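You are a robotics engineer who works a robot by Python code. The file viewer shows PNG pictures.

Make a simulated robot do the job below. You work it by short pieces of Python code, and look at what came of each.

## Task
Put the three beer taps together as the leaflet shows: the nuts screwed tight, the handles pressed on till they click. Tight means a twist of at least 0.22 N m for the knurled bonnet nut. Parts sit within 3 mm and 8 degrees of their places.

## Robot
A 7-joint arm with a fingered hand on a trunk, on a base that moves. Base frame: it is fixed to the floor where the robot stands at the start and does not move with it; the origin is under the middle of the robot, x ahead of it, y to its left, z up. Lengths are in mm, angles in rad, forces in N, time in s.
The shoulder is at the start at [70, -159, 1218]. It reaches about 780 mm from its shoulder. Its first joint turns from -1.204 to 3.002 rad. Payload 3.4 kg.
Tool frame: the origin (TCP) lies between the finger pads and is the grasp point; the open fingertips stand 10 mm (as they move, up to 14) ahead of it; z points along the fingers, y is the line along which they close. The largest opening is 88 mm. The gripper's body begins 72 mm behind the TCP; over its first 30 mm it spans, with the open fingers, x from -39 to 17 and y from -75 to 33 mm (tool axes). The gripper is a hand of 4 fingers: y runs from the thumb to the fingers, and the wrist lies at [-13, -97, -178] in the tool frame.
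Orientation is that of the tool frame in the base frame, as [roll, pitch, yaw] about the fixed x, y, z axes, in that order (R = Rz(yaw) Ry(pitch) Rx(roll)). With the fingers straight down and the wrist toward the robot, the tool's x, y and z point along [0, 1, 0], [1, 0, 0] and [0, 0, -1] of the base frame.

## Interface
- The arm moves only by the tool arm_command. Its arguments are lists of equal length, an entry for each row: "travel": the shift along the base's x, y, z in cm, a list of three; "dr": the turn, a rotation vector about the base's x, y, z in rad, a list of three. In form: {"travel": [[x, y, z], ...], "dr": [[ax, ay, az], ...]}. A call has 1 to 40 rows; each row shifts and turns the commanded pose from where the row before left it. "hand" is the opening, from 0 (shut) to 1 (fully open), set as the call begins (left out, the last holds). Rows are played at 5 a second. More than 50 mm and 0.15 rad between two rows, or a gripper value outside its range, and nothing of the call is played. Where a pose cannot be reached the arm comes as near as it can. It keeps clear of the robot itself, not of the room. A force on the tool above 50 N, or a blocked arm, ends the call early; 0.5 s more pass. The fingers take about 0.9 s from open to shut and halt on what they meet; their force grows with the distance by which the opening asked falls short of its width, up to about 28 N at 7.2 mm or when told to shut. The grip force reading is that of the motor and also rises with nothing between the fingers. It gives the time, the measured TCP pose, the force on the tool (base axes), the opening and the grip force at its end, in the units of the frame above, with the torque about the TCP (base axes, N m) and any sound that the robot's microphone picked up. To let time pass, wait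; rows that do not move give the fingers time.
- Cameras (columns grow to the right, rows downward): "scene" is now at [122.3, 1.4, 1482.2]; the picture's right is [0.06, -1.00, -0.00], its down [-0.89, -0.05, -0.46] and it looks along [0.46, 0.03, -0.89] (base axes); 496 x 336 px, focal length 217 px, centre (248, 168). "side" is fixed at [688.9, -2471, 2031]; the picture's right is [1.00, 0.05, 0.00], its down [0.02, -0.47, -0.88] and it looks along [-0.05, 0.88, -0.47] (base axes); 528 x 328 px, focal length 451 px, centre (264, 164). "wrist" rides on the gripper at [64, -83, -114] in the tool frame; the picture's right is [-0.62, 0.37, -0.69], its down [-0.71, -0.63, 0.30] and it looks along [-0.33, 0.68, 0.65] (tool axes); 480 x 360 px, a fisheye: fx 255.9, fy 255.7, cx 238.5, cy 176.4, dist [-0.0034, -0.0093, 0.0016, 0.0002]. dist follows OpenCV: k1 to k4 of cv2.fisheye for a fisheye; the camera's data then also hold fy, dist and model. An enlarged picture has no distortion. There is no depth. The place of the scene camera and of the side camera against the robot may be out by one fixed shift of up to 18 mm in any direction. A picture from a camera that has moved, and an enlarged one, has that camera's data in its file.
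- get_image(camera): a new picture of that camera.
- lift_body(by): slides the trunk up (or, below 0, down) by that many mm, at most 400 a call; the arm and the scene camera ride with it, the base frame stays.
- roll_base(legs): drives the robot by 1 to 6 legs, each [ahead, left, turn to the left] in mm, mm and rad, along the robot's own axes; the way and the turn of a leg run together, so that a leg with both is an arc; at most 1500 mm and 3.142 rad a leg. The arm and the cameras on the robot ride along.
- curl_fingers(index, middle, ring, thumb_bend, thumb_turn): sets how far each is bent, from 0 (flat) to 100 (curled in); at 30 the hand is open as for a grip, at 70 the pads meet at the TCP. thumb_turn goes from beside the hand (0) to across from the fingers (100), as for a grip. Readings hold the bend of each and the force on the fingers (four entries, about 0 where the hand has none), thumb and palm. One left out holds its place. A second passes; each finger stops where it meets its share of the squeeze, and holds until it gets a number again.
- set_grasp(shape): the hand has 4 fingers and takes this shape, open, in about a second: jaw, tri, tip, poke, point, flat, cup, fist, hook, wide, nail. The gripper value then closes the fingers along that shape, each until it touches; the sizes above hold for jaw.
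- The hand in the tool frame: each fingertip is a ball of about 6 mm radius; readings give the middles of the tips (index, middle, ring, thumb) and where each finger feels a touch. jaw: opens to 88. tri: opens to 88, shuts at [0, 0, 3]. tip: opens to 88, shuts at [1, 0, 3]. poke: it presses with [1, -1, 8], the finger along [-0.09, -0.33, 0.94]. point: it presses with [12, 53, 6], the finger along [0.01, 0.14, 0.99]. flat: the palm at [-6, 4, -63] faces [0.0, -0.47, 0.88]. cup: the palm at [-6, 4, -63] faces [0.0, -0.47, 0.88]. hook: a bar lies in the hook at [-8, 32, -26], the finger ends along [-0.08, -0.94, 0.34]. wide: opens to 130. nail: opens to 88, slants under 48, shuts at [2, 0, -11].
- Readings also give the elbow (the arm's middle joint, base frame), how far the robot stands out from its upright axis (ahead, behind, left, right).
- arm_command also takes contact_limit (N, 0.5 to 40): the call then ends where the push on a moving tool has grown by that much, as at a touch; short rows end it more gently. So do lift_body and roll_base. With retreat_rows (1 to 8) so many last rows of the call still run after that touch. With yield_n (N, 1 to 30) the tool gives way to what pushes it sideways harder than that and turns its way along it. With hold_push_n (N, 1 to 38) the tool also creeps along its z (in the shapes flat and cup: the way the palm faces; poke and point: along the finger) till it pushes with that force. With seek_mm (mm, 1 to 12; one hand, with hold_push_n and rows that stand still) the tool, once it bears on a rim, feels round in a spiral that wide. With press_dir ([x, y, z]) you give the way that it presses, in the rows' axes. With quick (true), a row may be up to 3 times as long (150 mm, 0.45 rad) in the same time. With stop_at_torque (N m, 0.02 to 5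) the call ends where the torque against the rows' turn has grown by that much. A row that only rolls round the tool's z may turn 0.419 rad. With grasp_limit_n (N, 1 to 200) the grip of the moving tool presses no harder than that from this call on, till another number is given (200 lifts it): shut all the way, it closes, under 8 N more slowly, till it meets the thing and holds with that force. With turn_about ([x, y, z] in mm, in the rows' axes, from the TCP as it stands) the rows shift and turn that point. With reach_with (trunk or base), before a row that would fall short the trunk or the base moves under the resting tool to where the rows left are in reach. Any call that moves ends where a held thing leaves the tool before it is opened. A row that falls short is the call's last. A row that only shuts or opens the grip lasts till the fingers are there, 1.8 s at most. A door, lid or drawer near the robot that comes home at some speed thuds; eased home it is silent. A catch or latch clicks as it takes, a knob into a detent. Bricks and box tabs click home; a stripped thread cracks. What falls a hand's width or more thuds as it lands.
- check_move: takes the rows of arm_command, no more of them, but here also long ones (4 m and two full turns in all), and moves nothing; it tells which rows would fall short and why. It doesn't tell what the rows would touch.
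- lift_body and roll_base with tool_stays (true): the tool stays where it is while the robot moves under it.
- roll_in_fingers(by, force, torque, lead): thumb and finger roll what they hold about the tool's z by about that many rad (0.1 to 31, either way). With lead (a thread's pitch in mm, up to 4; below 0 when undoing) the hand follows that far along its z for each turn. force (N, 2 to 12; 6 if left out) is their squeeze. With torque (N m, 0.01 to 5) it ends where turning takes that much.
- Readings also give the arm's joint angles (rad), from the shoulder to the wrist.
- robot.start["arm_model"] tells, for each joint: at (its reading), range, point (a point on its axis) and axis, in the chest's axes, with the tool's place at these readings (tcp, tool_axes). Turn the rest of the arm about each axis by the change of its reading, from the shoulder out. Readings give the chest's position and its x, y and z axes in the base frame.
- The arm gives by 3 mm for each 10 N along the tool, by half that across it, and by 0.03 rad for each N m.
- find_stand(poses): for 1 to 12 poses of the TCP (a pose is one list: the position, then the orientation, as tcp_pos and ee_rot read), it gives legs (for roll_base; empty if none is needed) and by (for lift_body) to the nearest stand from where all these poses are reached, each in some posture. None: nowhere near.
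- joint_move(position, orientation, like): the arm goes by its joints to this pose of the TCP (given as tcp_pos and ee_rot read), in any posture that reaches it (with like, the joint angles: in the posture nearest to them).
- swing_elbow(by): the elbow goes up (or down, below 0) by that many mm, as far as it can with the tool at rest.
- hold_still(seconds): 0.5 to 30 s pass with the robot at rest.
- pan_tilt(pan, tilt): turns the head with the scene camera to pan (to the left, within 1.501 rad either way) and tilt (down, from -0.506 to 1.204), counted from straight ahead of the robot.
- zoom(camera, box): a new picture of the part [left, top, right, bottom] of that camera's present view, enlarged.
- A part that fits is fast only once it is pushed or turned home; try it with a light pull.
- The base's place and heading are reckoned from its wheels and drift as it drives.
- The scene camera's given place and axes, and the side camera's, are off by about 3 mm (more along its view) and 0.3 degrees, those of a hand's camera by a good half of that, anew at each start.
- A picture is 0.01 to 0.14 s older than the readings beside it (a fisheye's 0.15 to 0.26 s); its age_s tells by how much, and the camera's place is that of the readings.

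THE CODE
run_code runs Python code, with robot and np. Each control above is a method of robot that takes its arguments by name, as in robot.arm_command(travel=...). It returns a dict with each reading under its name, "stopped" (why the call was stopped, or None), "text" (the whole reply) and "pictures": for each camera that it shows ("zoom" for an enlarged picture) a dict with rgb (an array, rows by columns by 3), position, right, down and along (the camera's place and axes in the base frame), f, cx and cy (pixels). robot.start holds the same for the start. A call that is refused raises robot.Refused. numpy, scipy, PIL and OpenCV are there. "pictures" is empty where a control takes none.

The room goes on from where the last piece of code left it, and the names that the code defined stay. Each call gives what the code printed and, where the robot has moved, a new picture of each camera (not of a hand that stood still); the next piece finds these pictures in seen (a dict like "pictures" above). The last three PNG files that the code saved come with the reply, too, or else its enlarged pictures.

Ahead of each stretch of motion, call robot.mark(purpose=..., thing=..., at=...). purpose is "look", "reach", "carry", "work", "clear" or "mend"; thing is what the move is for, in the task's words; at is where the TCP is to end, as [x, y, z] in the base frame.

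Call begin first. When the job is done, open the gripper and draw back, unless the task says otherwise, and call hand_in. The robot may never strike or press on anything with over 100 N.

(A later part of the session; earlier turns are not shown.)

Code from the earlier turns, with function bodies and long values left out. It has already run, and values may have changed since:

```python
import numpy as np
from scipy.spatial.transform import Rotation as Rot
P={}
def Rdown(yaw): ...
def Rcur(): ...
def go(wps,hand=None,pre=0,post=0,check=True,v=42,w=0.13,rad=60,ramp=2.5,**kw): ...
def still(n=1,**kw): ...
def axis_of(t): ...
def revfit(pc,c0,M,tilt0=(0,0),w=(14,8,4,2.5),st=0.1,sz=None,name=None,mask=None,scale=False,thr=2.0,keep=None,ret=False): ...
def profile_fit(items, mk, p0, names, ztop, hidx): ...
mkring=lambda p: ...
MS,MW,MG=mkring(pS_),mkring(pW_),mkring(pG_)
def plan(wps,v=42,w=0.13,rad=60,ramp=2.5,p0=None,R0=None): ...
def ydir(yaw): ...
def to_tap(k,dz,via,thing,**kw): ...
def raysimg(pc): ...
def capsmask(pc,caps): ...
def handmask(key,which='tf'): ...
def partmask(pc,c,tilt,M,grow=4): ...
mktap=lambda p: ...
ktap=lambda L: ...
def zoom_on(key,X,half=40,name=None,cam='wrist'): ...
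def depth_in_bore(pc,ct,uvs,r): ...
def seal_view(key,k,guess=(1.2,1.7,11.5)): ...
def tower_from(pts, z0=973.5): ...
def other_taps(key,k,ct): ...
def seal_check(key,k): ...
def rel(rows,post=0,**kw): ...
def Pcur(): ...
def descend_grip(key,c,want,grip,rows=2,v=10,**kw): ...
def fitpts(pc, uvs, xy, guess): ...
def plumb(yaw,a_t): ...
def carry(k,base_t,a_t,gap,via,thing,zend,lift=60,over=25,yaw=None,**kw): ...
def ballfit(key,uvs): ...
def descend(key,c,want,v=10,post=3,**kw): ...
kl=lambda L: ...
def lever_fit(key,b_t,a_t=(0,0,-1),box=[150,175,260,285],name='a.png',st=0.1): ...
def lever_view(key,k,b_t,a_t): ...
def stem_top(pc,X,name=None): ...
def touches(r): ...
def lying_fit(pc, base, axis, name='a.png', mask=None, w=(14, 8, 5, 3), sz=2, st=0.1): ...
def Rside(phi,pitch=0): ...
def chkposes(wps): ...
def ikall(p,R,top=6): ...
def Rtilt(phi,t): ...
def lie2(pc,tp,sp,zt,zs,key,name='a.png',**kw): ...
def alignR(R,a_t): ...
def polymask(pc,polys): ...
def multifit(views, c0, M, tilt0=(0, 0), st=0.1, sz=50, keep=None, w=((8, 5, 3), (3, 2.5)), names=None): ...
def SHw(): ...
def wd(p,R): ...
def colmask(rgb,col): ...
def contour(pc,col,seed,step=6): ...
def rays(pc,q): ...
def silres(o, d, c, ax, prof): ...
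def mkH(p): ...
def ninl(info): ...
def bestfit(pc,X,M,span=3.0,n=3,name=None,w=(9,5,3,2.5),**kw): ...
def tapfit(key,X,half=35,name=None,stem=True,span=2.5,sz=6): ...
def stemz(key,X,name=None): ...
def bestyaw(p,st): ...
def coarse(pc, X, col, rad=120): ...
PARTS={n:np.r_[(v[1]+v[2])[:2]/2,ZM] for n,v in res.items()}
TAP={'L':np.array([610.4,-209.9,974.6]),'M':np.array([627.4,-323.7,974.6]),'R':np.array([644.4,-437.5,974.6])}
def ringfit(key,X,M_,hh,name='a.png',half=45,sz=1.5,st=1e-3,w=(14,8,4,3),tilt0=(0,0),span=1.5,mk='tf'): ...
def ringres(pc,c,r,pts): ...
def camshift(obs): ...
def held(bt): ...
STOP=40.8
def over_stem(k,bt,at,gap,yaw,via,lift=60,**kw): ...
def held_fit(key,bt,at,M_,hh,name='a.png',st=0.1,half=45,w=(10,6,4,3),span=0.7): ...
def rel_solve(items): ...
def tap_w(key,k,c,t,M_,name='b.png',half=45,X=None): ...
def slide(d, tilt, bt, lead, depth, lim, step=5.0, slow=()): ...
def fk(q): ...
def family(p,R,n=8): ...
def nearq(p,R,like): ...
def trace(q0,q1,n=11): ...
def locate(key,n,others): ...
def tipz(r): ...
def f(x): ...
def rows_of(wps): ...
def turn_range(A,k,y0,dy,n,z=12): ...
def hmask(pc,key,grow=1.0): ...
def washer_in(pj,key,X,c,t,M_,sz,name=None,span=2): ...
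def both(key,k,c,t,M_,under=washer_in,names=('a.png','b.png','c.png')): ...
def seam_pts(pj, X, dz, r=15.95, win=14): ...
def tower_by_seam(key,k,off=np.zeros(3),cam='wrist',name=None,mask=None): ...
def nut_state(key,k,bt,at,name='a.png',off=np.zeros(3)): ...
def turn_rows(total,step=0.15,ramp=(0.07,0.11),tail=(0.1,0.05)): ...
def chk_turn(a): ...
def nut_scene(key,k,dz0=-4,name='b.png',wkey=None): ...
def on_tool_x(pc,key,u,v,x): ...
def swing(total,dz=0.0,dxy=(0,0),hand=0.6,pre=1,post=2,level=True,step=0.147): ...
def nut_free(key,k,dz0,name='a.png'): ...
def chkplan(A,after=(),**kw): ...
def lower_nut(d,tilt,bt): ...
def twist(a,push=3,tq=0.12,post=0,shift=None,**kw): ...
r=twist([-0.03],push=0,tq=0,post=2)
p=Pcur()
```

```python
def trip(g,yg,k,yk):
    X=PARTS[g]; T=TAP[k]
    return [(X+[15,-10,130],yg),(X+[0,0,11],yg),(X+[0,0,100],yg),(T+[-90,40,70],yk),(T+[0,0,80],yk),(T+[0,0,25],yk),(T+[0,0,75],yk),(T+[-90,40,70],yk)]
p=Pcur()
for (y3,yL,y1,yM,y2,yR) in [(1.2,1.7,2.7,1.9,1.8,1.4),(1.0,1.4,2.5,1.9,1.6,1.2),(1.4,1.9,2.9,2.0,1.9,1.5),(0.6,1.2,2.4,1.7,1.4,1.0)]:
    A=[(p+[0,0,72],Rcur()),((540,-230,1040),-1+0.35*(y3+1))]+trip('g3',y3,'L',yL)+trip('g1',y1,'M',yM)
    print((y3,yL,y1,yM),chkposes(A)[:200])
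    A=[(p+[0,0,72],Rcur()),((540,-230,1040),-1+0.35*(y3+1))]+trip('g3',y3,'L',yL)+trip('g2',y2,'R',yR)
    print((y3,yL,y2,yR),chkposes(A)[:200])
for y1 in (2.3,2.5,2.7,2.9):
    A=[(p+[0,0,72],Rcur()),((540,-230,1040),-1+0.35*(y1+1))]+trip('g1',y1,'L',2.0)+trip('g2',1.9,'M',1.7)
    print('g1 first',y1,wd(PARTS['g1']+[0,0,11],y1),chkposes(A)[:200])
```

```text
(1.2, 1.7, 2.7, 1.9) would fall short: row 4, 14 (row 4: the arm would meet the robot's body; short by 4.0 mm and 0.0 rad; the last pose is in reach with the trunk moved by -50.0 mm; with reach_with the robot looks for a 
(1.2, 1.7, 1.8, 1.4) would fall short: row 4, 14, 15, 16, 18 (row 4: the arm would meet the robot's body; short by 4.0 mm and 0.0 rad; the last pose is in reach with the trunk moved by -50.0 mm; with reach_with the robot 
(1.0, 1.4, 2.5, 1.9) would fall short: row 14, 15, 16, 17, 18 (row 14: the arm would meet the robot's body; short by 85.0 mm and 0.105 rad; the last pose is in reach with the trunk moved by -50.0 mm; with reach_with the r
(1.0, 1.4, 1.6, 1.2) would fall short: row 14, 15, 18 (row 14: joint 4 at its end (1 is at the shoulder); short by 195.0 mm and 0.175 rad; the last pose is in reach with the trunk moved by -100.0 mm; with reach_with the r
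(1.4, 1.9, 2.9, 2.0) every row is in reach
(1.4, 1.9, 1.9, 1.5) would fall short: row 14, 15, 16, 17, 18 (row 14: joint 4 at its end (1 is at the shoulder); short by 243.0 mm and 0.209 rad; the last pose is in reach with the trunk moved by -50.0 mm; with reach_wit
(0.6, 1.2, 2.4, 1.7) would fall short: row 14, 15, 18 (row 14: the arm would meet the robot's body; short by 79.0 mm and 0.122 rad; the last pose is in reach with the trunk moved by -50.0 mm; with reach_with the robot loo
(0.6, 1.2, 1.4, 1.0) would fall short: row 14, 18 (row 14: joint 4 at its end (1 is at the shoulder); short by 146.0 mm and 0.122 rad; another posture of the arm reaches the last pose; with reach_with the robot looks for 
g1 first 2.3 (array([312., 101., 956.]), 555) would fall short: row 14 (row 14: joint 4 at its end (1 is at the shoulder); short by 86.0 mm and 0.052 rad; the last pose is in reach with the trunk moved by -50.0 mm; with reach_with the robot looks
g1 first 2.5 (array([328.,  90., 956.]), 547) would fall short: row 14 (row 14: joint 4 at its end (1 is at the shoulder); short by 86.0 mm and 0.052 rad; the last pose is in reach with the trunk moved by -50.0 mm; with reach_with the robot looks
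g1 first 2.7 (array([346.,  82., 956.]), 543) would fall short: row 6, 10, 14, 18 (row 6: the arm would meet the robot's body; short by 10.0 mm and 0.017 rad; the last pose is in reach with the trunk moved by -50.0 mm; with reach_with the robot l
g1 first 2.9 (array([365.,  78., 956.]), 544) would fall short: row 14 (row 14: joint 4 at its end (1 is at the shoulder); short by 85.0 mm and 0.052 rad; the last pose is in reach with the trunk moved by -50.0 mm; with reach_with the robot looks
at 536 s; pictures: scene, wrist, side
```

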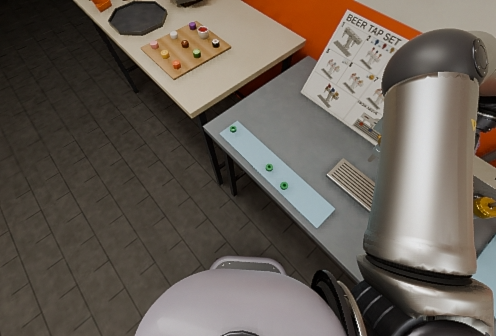

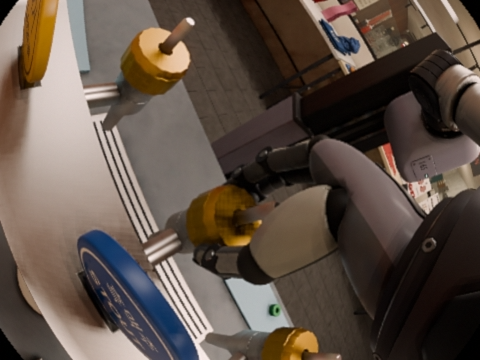

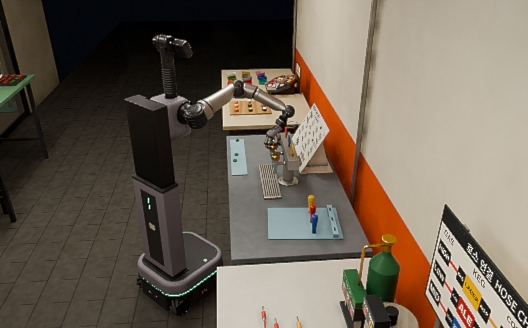

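```python
def vias(k,yg,yk):
    ym=(yg+2*yk)/3
    return {'L':[((540,-140,1035),ym)],'M':[((545,-150,1035),ym),((612,-255,1062),yk)],'R':[((545,-150,1035),ym),((612,-255,1065),yk+0.15),((635,-385,1065),yk)]}[k]
def trip(g,yg,k,yk,back=True):
    X=PARTS[g]; T=TAP[k]; V=vias(k,yg,yk)
    return [(X+[15,-10,130],yg),(X+[0,0,11],yg),(X+[0,0,100],yg)]+V+[(T+[0,0,80],yk),(T+[0,0,25],yk),(T+[0,0,75],yk)]+(V[::-1] if back else [])
p=Pcur()
def chain(*tr):
    y=tr[0][1]; A=[(p+[0,0,72],Rcur()),((540,-230,1040),-1+0.35*(y+1))]
    for i,t_ in enumerate(tr): A+=trip(*t_,back=i<len(tr)-1)
    try: s=chkposes(A)[:130]
    except Exception as e: s=str(e)[:100]
    print(tr,len(A),s)
for y3 in (1.0,1.4,1.8):
    chain(('g3',y3,'L',1.9),('g1',2.7,'M',1.9))
    chain(('g3',y3,'L',1.9),('g2',2.0,'R',1.5))
for y1 in (2.4,2.6,2.9):
    chain(('g1',y1,'L',2.0),('g2',2.0,'M',1.8),('g3',1.6,'R',1.5))
for y2 in (1.4,1.8,2.2):
    chain(('g2',y2,'L',2.0),('g1',2.6,'M',1.9))
```

```text
(('g3', 1.0, 'L', 1.9), ('g1', 2.7, 'M', 1.9)) 18 every row is in reach
(('g3', 1.0, 'L', 1.9), ('g2', 2.0, 'R', 1.5)) 19 would fall short: row 11 (row 11: the arm would meet the robot's body; short by 115.0 mm and 0.209 rad; another posture of the arm
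(('g3', 1.4, 'L', 1.9), ('g1', 2.7, 'M', 1.9)) 18 every row is in reach
(('g3', 1.4, 'L', 1.9), ('g2', 2.0, 'R', 1.5)) 19 every row is in reach
(('g3', 1.8, 'L', 1.9), ('g1', 2.7, 'M', 1.9)) 18 every row is in reach
(('g3', 1.8, 'L', 1.9), ('g2', 2.0, 'R', 1.5)) 19 every row is in reach
(('g1', 2.4, 'L', 2.0), ('g2', 2.0, 'M', 1.8), ('g3', 1.6, 'R', 1.5)) 29 would fall short: row 11, 16, 18, 21 (row 11: the arm would meet the robot's body; short by 169.0 mm and 0.105 rad; another postur
(('g1', 2.6, 'L', 2.0), ('g2', 2.0, 'M', 1.8), ('g3', 1.6, 'R', 1.5)) 29 would fall short: row 20, 21 (row 20: the arm would meet the robot's body; short by 30.0 mm and 0.017 rad; another posture of the 
(('g1', 2.9, 'L', 2.0), ('g2', 2.0, 'M', 1.8), ('g3', 1.6, 'R', 1.5)) 29 would fall short: row 20, 21 (row 20: the arm would meet the robot's body; short by 31.0 mm and 0.017 rad; another posture of the 
(('g2', 1.4, 'L', 2.0), ('g1', 2.6, 'M', 1.9)) 18 would fall short: row 11 (row 11: the arm would meet the robot's body; short by 227.0 mm and 0.506 rad; another posture of the arm
(('g2', 1.8, 'L', 2.0), ('g1', 2.6, 'M', 1.9)) 18 would fall short: row 11 (row 11: the arm would meet the robot's body; short by 250.0 mm and 0.454 rad; another posture of the arm
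(('g2', 2.2, 'L', 2.0), ('g1', 2.6, 'M', 1.9)) 18 every row is in reach
at 536 s; pictures: scene, wrist, side
```

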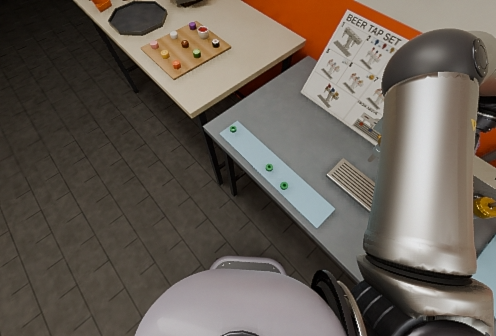

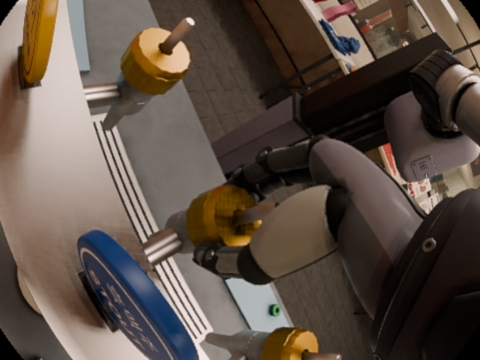

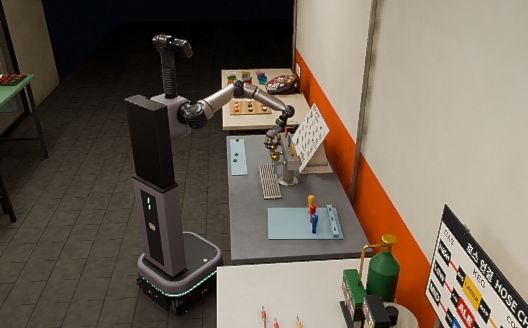

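```python
chain(('g3',1.6,'L',1.9),('g1',2.7,'M',1.9),('g2',2.0,'R',1.5))
robot.mark(purpose='clear',thing='bonnet nut of the middle tap',at=(Pcur()+[0,0,75]).tolist())
r=still(1,hand=0.62)
p=Pcur(); X=PARTS['g3']; yw=1.6
A=[(p+[0,0,78],Rcur()),((540,-230,1045),-1+0.35*(yw+1)),(X+[15,-10,130],yw),(X+[0,0,32],yw)]
print(chkplan(A,rad=40))
tr,dr=plan(A,rad=40); print((p+np.cumsum(np.array(tr)*10,axis=0)).round(0)[:12])
```

```text
(('g3', 1.6, 'L', 1.9), ('g1', 2.7, 'M', 1.9), ('g2', 2.0, 'R', 1.5)) 29 every row is in reach
 t=537.1 tcp [ 627.2 -325.7  976.2] rot [3.138, 0.003, -1.017] F [0.3 0.1 0. ] T [-0.04  0.04  0.01] open 55.2 ff 0.0 stopped: None
   >> mean force: [0.42, -1.23, 0.24]
   >> joints allow a turn about the tool's z of: [0.873, -3.142]
ok 27 rows
[[ 627. -325.  990.]
 [ 627. -325. 1017.]
 [ 618. -316. 1046.]
 [ 606. -303. 1052.]
 [ 595. -290. 1051.]
 [ 583. -277. 1050.]
 [ 571. -264. 1048.]
 [ 560. -252. 1047.]
 [ 548. -240. 1043.]
 [ 538. -229. 1037.]
 [ 527. -220. 1029.]
 [ 517. -211. 1020.]]
at 537 s; pictures: scene, wrist, side
```

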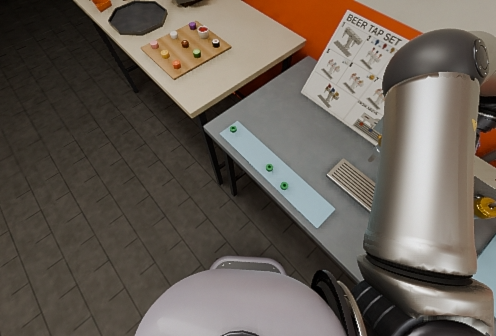

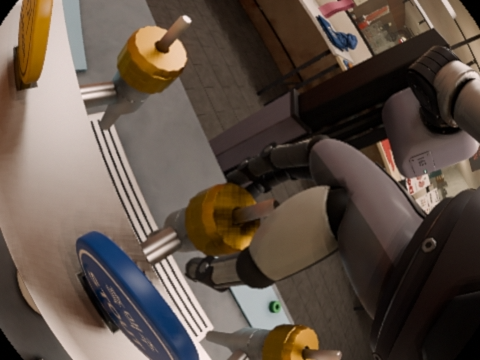

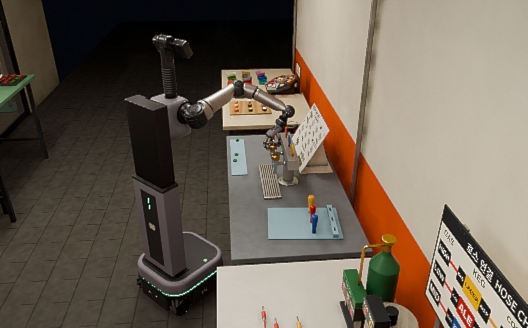

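```python
robot.mark(purpose='reach',thing='first green collar',at=(X+[0,0,11]).tolist())
r=go(A,rad=40,post=3); print(r['joint angles'],r['elbow'])
pc,c,t=ringfit('g3',X+[0,-1,0.5],MG,12,sz=3,span=2.2)
```

```text
rows 30 t=543.6 tcp [ 393.1 -112.2  800.7] rot [-3.135, 0.006, 1.596] F [ 0.1  0.2 -0.4] T [ 0.03 -0.01  0.03] open 55.2 ff 0.1 stopped: None
   >> mean force: [-0.15, 0.21, 0.31]
   >> joints allow a turn about the tool's z of: [0.698, -0.873]
[1.953, -0.002, 0.424, 2.061, -1.962, -1.026, 3.004] [394.9, -181.0, 1248.6]
g3 [ 393.95 -111.41  768.95] tilt [0.0, -0.0] inl 173/216 rms 0.31 scale 1.0000 tool [-0.5   0.56 31.17]
at 544 s; pictures: scene, wrist, side, a.png
```

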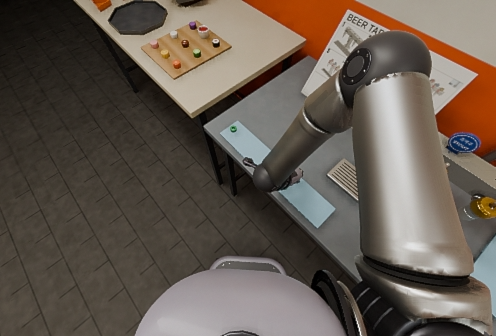

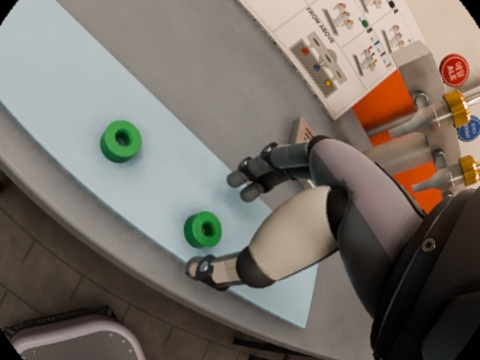

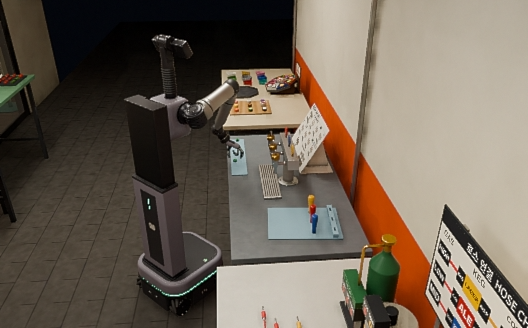

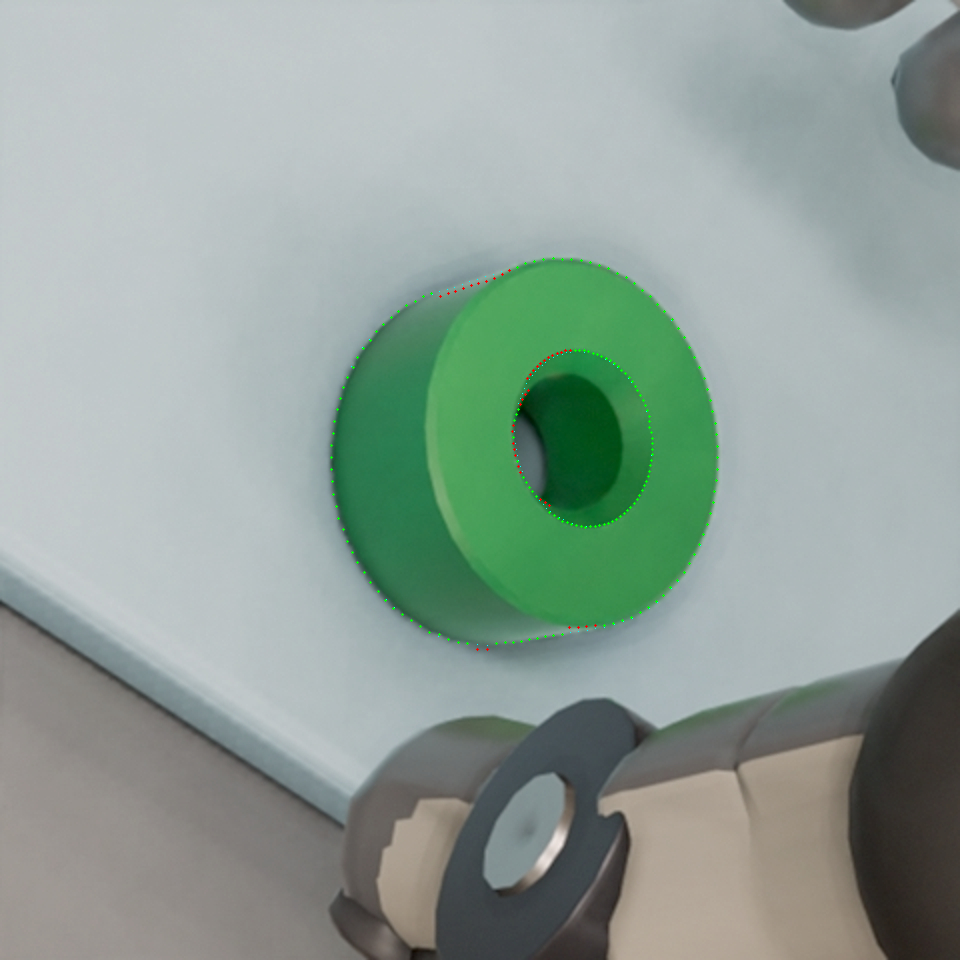

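```python
from PIL import Image
z=robot.zoom(camera='wrist',box=[325,0,415,80])['pictures']['zoom']; Image.fromarray(z['rgb']).save('b.png')
print([k for k in P.keys() if 'leaf' in k.lower() or k.startswith('L')][:40])
dsh_c=locate('g3','g3',['g2']); print(dsh_c, c)
```

```text
[]
g3 [ 393.93 -111.41  769.  ] tilt [0.0, -0.0] inl 176/216 rms 0.32 scale 1.0000 tool [-0.5   0.54 31.13]
g3g2 [392.75 -31.86 769.33] tilt [0.0, -0.0] inl 166/228 rms 0.31 scale 1.0000 tool [79.05  1.58 30.38]
[ 1.41 -2.13 -0.49] 0.12191115712755618 tool [-1.42  1.58 33.12]
[ 394.99 -112.31  767.01] [ 393.95 -111.41  768.95]
at 544 s; pictures: b.png, a.png
```

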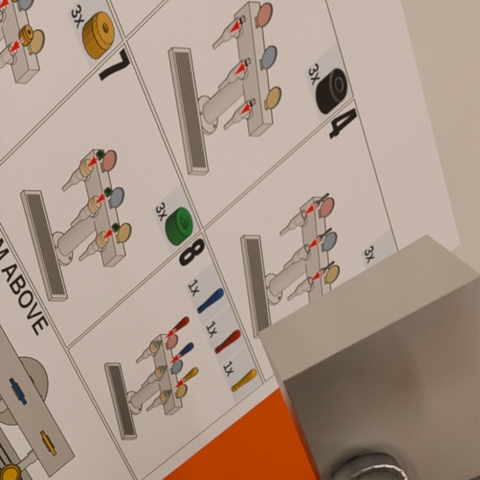

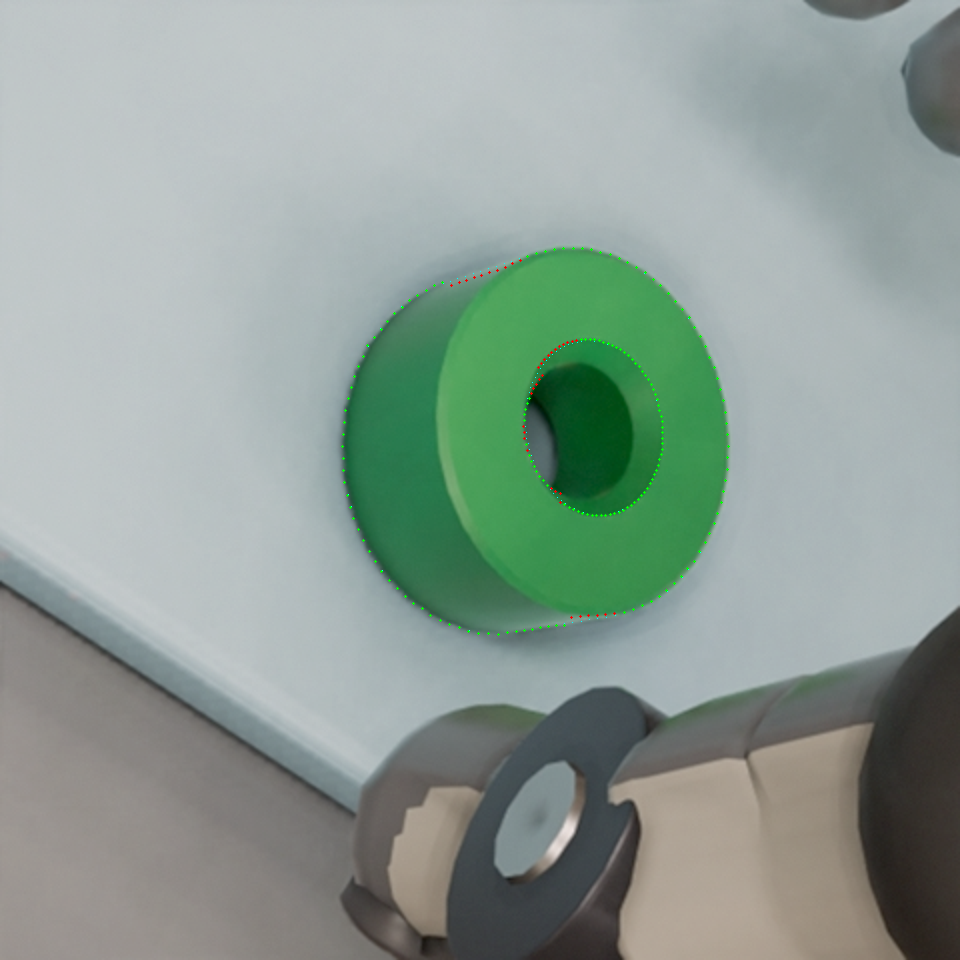

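```python
s_=1.013
MG={'hulls':[[(float(r_*s_),float(z_*s_)) for r_,z_ in MG['hulls'][0]]],'rings':[(float(MG['rings'][0][0]*s_),float(MG['rings'][0][1]*s_),'all')]}
pc,c,t=ringfit('g3',dsh_c,MG,12,sz=3,span=1.5,name=None)
r=descend('g3',c,(1.7,0.8,11.3),post=0,v=10,hand=0.45)
r=still(1,hand=0,grasp_limit_n=6); print(r['finger forces'])
pc,c,t,bt,at=held_fit('hg3',np.array([1.7,0.8,11.3]),np.array([0,0,-1.]),MG,12)
print(bt,at)
```

```text
g3 [ 394.99 -112.25  767.16] tilt [0.0, -0.0] inl 174/216 rms 0.30 scale 1.0000 tool [-1.36  1.59 32.96]
[  0.77  -3.15 -21.65] t=545.4 tcp [ 393.1 -115.   779.1] rot [-3.135, 0.004, 1.599] F [-0.3  0.4  1.6] T [-0.01 -0.04  0.01] open 39.7 ff 0.1 stopped: None
 t=547.3 tcp [ 395.7 -114.3  778.8] rot [-3.141, 0.001, 1.596] F [ 0.7 -0.1  4. ] T [ 0.04 -0.09  0.  ] open 17.2 ff 5.7 stopped: None
   >> mean force: [0.77, -0.01, 2.92]
   >> touch: [[5.8, 14.2, 7.6], [-5.0, 10.4, 2.5], -, [-0.7, -11.7, 3.4]]
   >> joints allow a turn about the tool's z of: [0.873, -0.698]
[7.7, 2.2, 0.0, 0.1, 5.5, 0.0]
hg3 [ 396.82 -112.79  768.09] tilt [-0.004, 0.011] inl 158/224 rms 0.31 scale 1.0000 tool [ 2.34  1.74 10.56]
[ 2.34  1.74 10.56] [ 0.    0.01 -1.  ]
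at 547 s; pictures: scene, wrist, side, a.png
```

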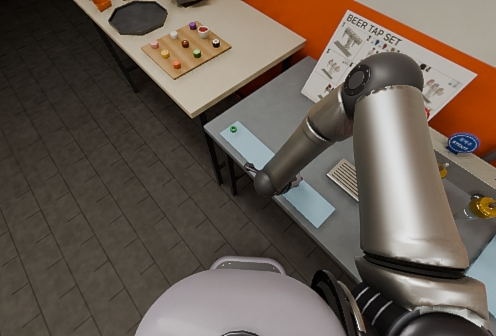

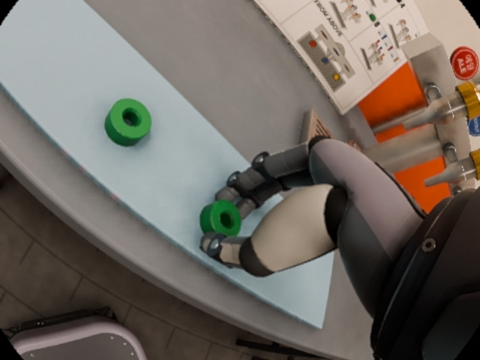

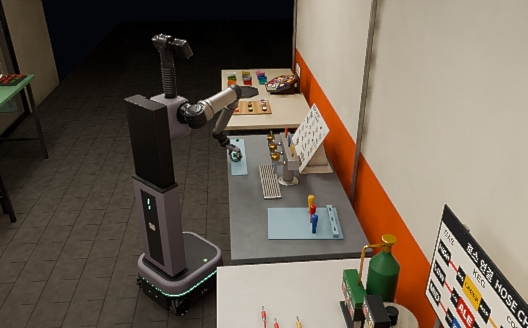

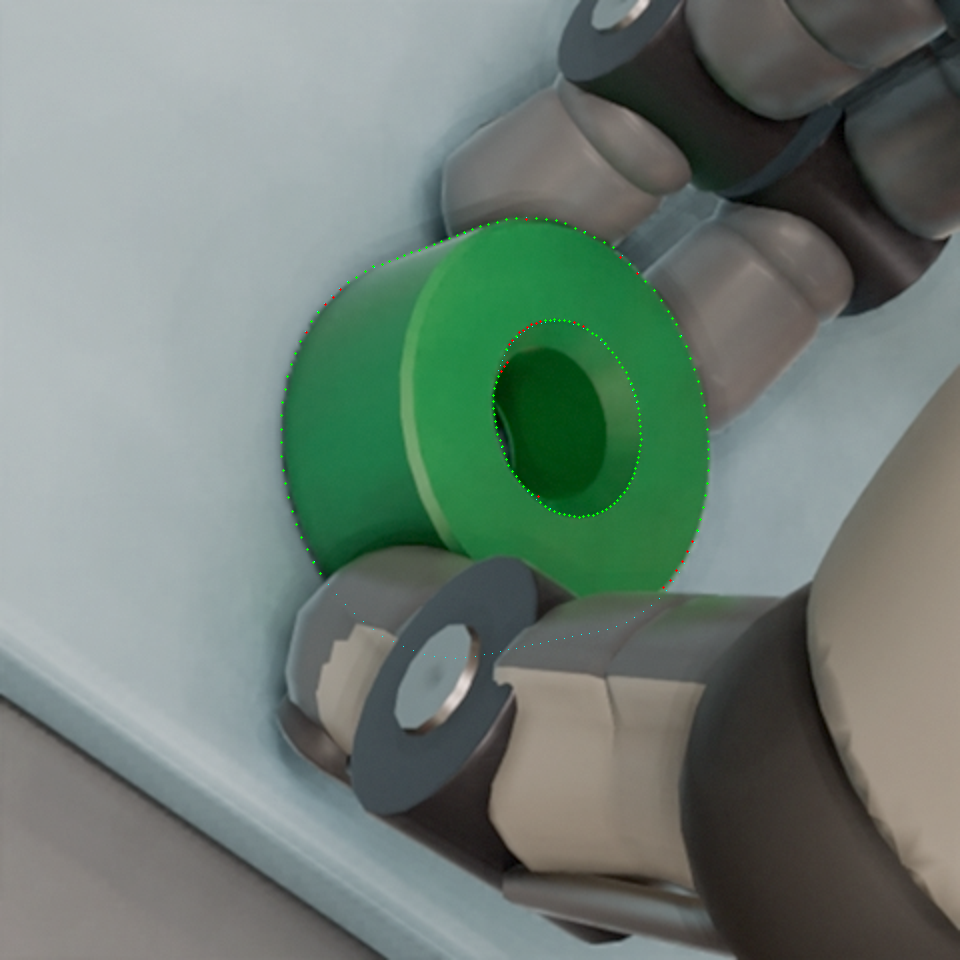

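```python
k='L'; at=np.array([0,0,-1.]); bt=np.array([2.3,1.5,10.7])
Rg=alignR(Rot.from_matrix(Rdown(1.9)),at); h=TAP[k]+[0,0,STOP+8]-Rg.apply(bt); p=Pcur()
A=[(p+[0,0,70],Rcur()),((545,-160,1040),1.8),(h+[0,0,22],Rg),(h,Rg)]
print(chkplan(A,rad=60,ramp=4))
tr,dr=plan(A,rad=60,ramp=4); print((p+np.cumsum(np.array(tr)*10,axis=0)).round(0))
robot.mark(purpose='carry',thing='green collar for the left tap',at=(TAP[k]+[0,0,25]).tolist())
r=go(A,rad=60,ramp=4,post=3); print(r['joint angles'],r['elbow'],r['finger forces'])
pc,c,t,bt,at=held_fit('hg3b',bt,at,MG,12)
ct=tower_by_seam('hg3b',k,name='b.png'); d=ct-c; print('d',d,t)
```

```text
ok 15 rows
[[ 396. -115.  787.]
 [ 396. -115.  805.]
 [ 398. -115.  831.]
 [ 411. -119.  863.]
 [ 432. -126.  896.]
 [ 456. -133.  926.]
 [ 480. -140.  956.]
 [ 503. -147.  987.]
 [ 528. -156. 1016.]
 [ 556. -171. 1039.]
 [ 582. -190. 1049.]
 [ 600. -205. 1051.]
 [ 610. -212. 1044.]
 [ 610. -213. 1037.]
 [ 610. -213. 1034.]]
rows 18 t=552.0 tcp [ 608.9 -212.1 1032.4] rot [-3.133, 0.0, 1.897] F [ 1.   0.  -0.2] T [ 0.04 -0.02  0.02] open 18.5 ff 4.6 stopped: None
   >> mean force: [0.03, 0.17, -0.35]
   >> touch: [[6.6, 11.2, 4.0], [-4.7, 10.8, 2.7], -, [-0.4, -12.3, 2.1]]
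   >> joints allow a turn about the tool's z of: [3.316, -0.175]
[2.882, 0.23, -0.37, 2.162, -1.518, -0.202, 1.597] [355.9, -372.4, 1426.2] [3.2, 2.0, 0.1, 0.0, 4.6, 0.1]
hg3b [ 610.33 -210.82 1021.14] tilt [-0.017, -0.006] inl 126/223 rms 0.30 scale 1.0000 tool [ 1.67  2.32 11.54]
seam [ 610.66 -211.04  974.93] [  0.1   0.  148.5] ['L 56/65', 'M 45/61']
d [  0.34  -0.22 -46.21] [-0.02 -0.01]
at 552 s; pictures: scene, wrist, side, a.png, b.png
```

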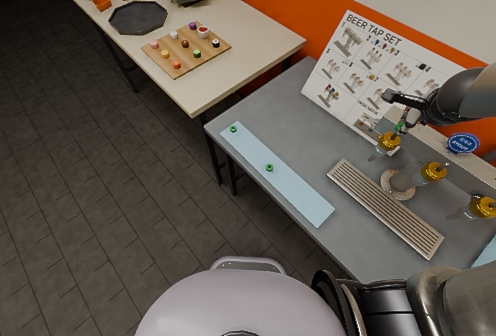

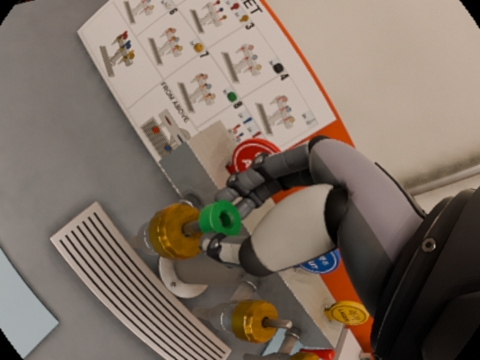

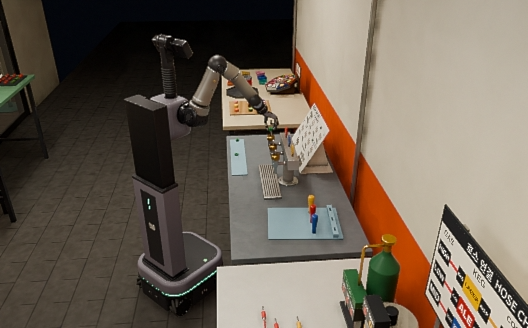

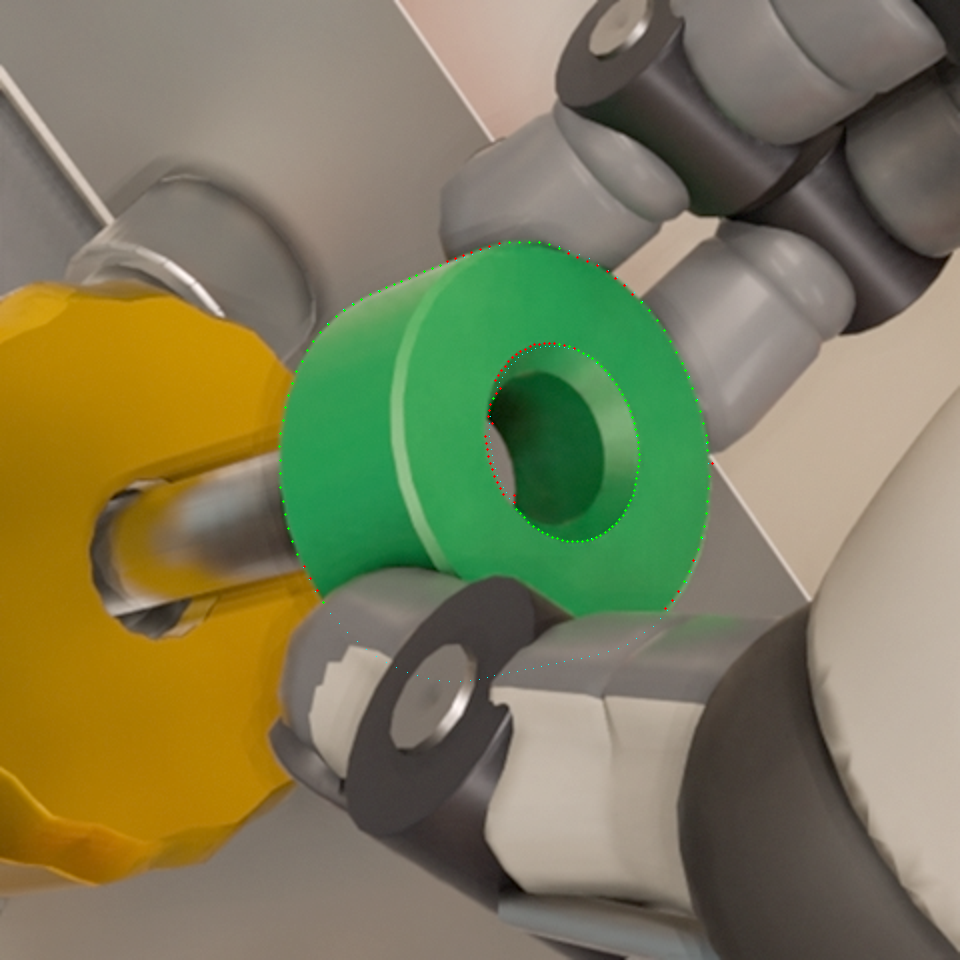

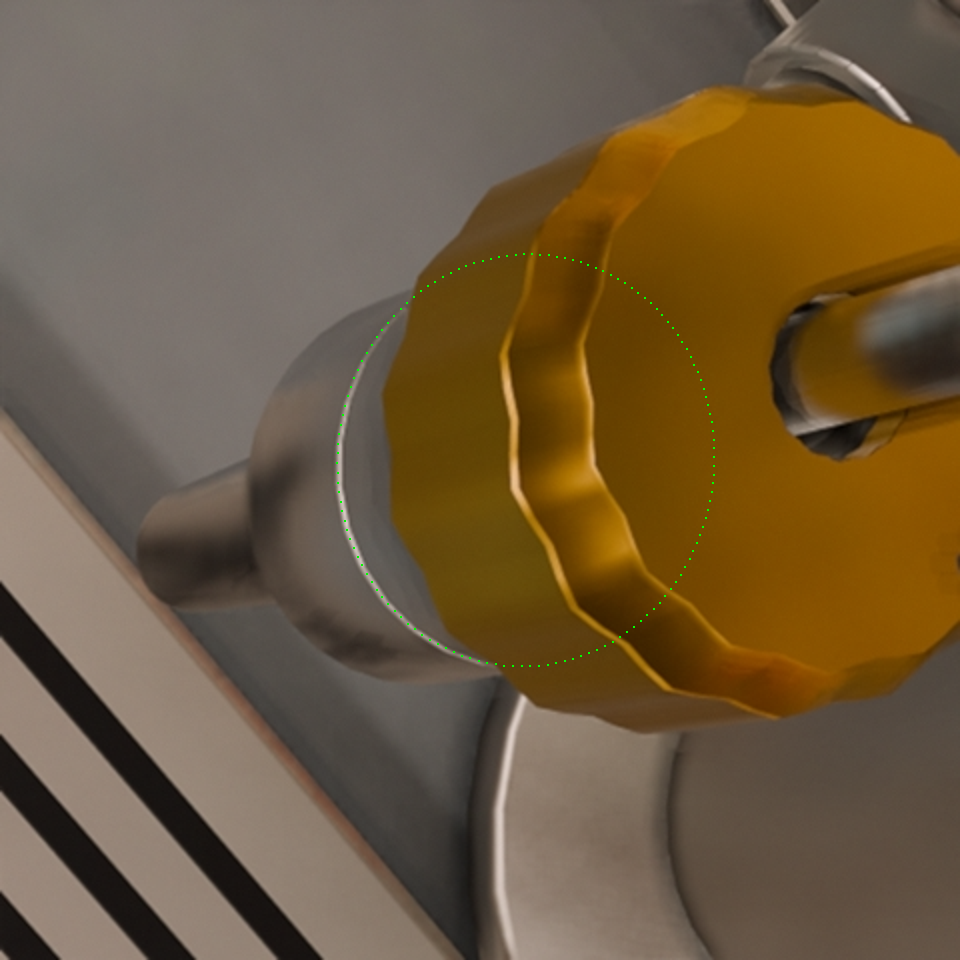

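```python
r=slide(d,t*0.7,bt,3.5,32.0,2.5,step=5.0,slow=(3,3,3))
print(r['finger forces'])
pc,c,t,bt2,at2=held_fit('hg3c',bt,at,MG,12)
ct=tower_by_seam('hg3c',k); print('collar-tap',c-ct,t)
```

```text
t=554.9 tcp [ 610.2 -213.3  998.7] rot [-3.135, -0.01, 1.898] F [ 0.2 -0.6 -0.5] T [ 0.    0.03 -0.03] open 18.6 ff 5.2 stopped: stopped in row 10: the force on the tool changed by as much as was asked; the commanded pose now lies on the row's line, as far along as the tool got
   >> touch: [[6.4, 12.4, 4.3], [-5.5, 12.7, 3.3], -, [-0.2, -12.2, 2.2]]
   >> joints allow a turn about the tool's z of: [3.491, -4.363]
   >> stopped in row 10: the force on the tool changed by as much as was asked; the commanded pose now lies on the row's line, as far along as the tool got
went down 33.7 of 35.5
[3.9, 1.7, 0.1, 0.0, 4.8, 0.1]
hg3c [ 610.26 -208.36  988.17] tilt [-0.022, -0.006] inl 114/220 rms 0.30 scale 1.0000 tool [ 1.35  2.54 11.76]
seam [ 610.59 -209.78  974.8 ] [  0.1   0.  150.7] ['L 61/64', 'M 50/51']
collar-tap [-0.34  1.41 13.38] [-0.02 -0.01]
at 555 s; pictures: scene, wrist, side, a.png
```

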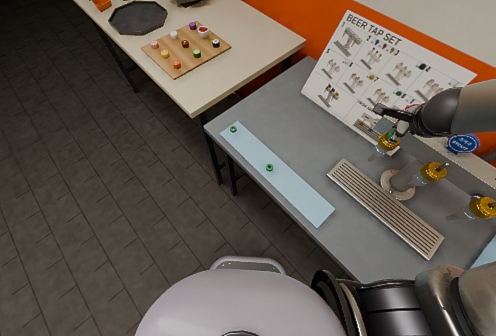

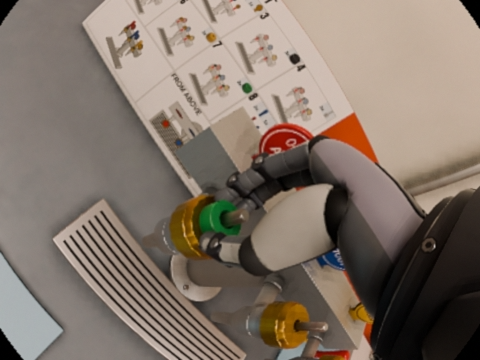

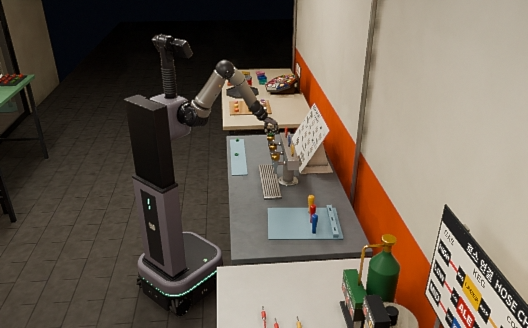

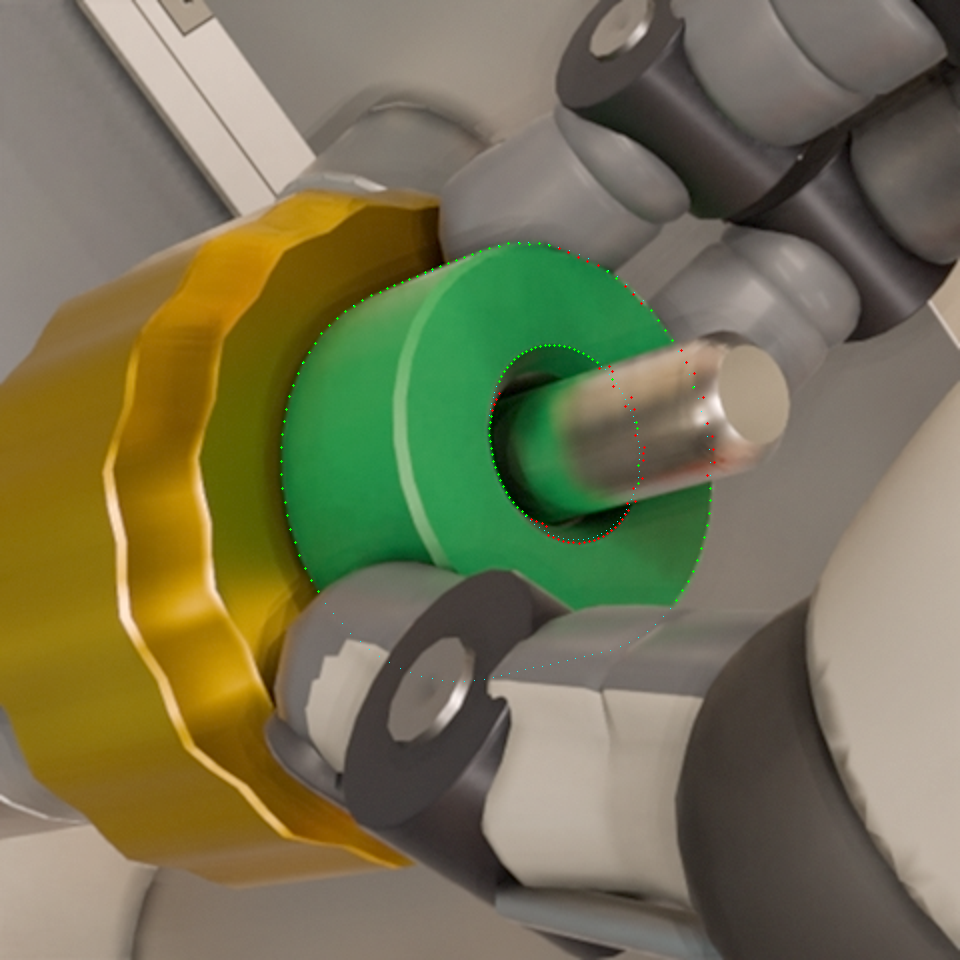

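```python
robot.mark(purpose='clear',thing='green collar of the left tap',at=(Pcur()+[0,0,50]).tolist())
r=still(1,hand=0.47); print(r['joint angles'],r['elbow'])
p=Pcur(); X=PARTS['g1']
for yw in (2.5,2.7,2.9):
    A=[(p+[0,0,55],Rcur()),((540,-130,1040),1.9+0.3*(yw-1.9)),(X+[15,-20,130],yw),(X+[0,0,32],yw)]
    print(yw,chkplan(A,rad=40), chkposes(A+trip('g1',yw,'M',1.9)[1:]+trip('g2',2.0,'R',1.5,back=False))[:150])
pc=zoom_on('cL',TAP['L']+[0,0,22],45,name='a.png')
```

```text
t=556.4 tcp [ 610.1 -213.8  998.2] rot [-3.133, -0.01, 1.898] F [ 0.  -0.1 -0.7] T [-0.01  0.02 -0.01] open 41.4 ff 0.1 stopped: None
   >> mean force: [-0.44, -0.21, 0.61]
   >> joints allow a turn about the tool's z of: [3.491, -4.363]
[2.833, 0.389, -0.319, 2.175, -1.96, -0.314, 1.965] [398.9, -388.8, 1408.0]
2.5 ok 18 rows every row is in reach
2.7 ok 18 rows every row is in reach
2.9 ok 18 rows would fall short: row 7, 19, 20, 21 (row 7: the arm would meet the robot's body; short by 321.0 mm and 0.541 rad; another posture of the arm reaches t
at 556 s; pictures: scene, wrist, side, a.png
```

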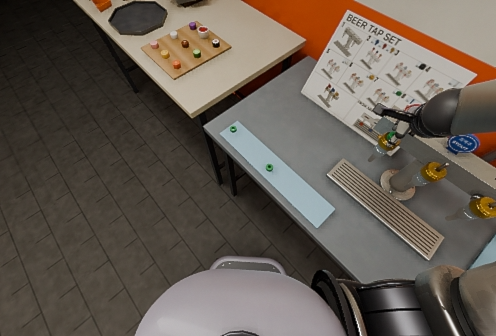

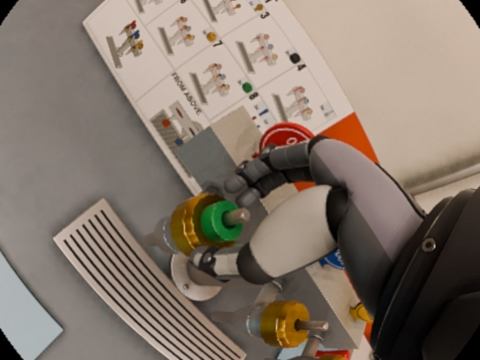

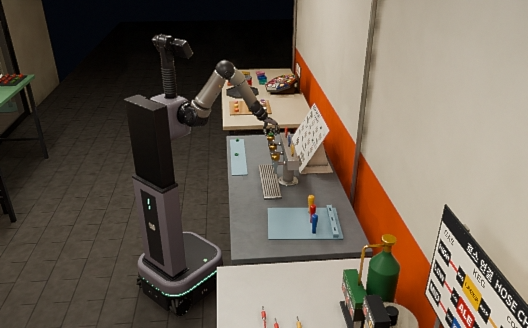

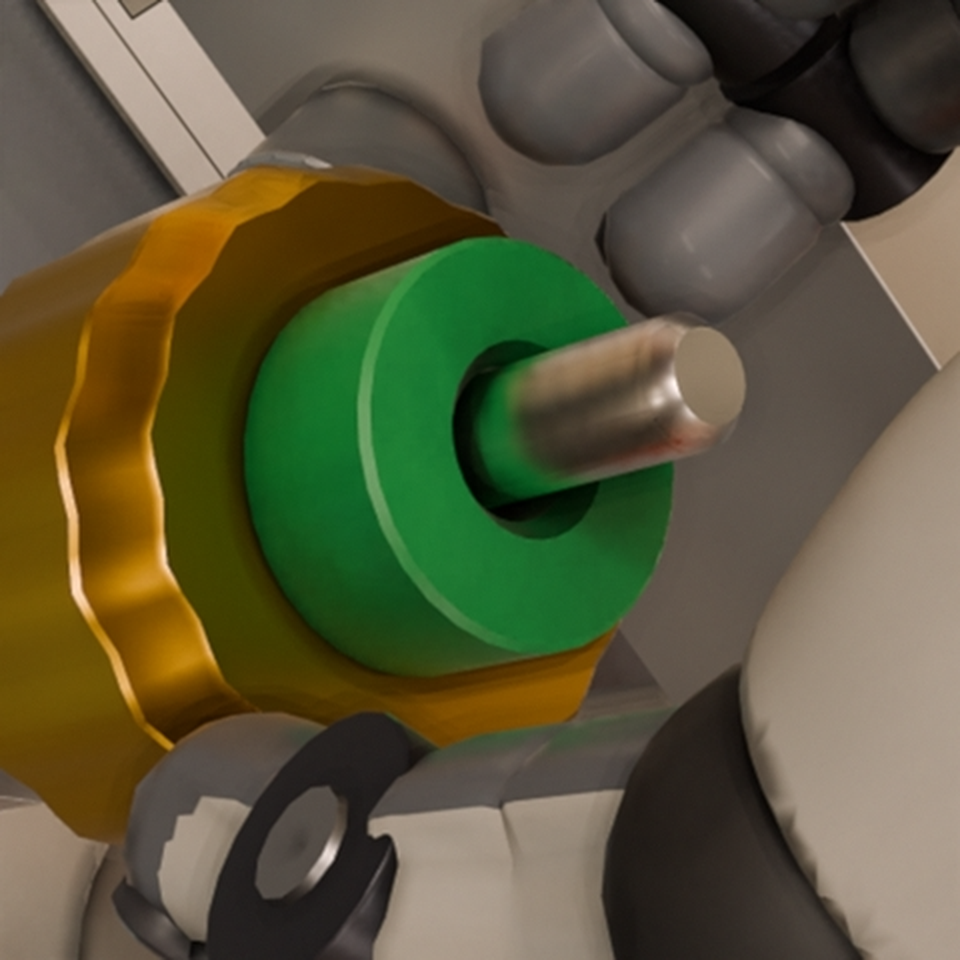

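```python
yw=2.6
A=[(p+[0,0,55],Rcur()),((540,-130,1040),1.9+0.3*(yw-1.9)),(X+[15,-20,130],yw),(X+[0,0,32],yw)]
print(chkposes(A+trip('g1',yw,'M',1.9)[1:]+trip('g2',2.0,'R',1.5,back=False))[:150])
robot.mark(purpose='reach',thing='second green collar',at=(X+[0,0,11]).tolist())
r=go(A,rad=40,post=3); print(r['joint angles'],r['elbow'])
pc,c,t=ringfit('g1',X+[0,-1,0.5],MG,12,sz=3,span=2.2)
```

```text
every row is in reach
rows 21 t=561.3 tcp [374.3 174.8 798.8] rot [3.139, -0.003, 2.603] F [-0.4 -0.4  0. ] T [-0.01  0.    0.01] open 41.3 ff 0.1 stopped: None
   >> mean force: [0.12, 0.18, -0.1]
   >> joints allow a turn about the tool's z of: [0.698, -0.349]
[1.63, -0.262, 0.415, 0.929, -1.585, -0.421, 1.475] [336.0, -138.8, 1164.4]
g1 [375.22 174.12 767.05] tilt [0.0, -0.0] inl 153/216 rms 0.33 scale 1.0000 tool [-1.3  -1.9  32.66]
at 561 s; pictures: scene, wrist, side, a.png
```

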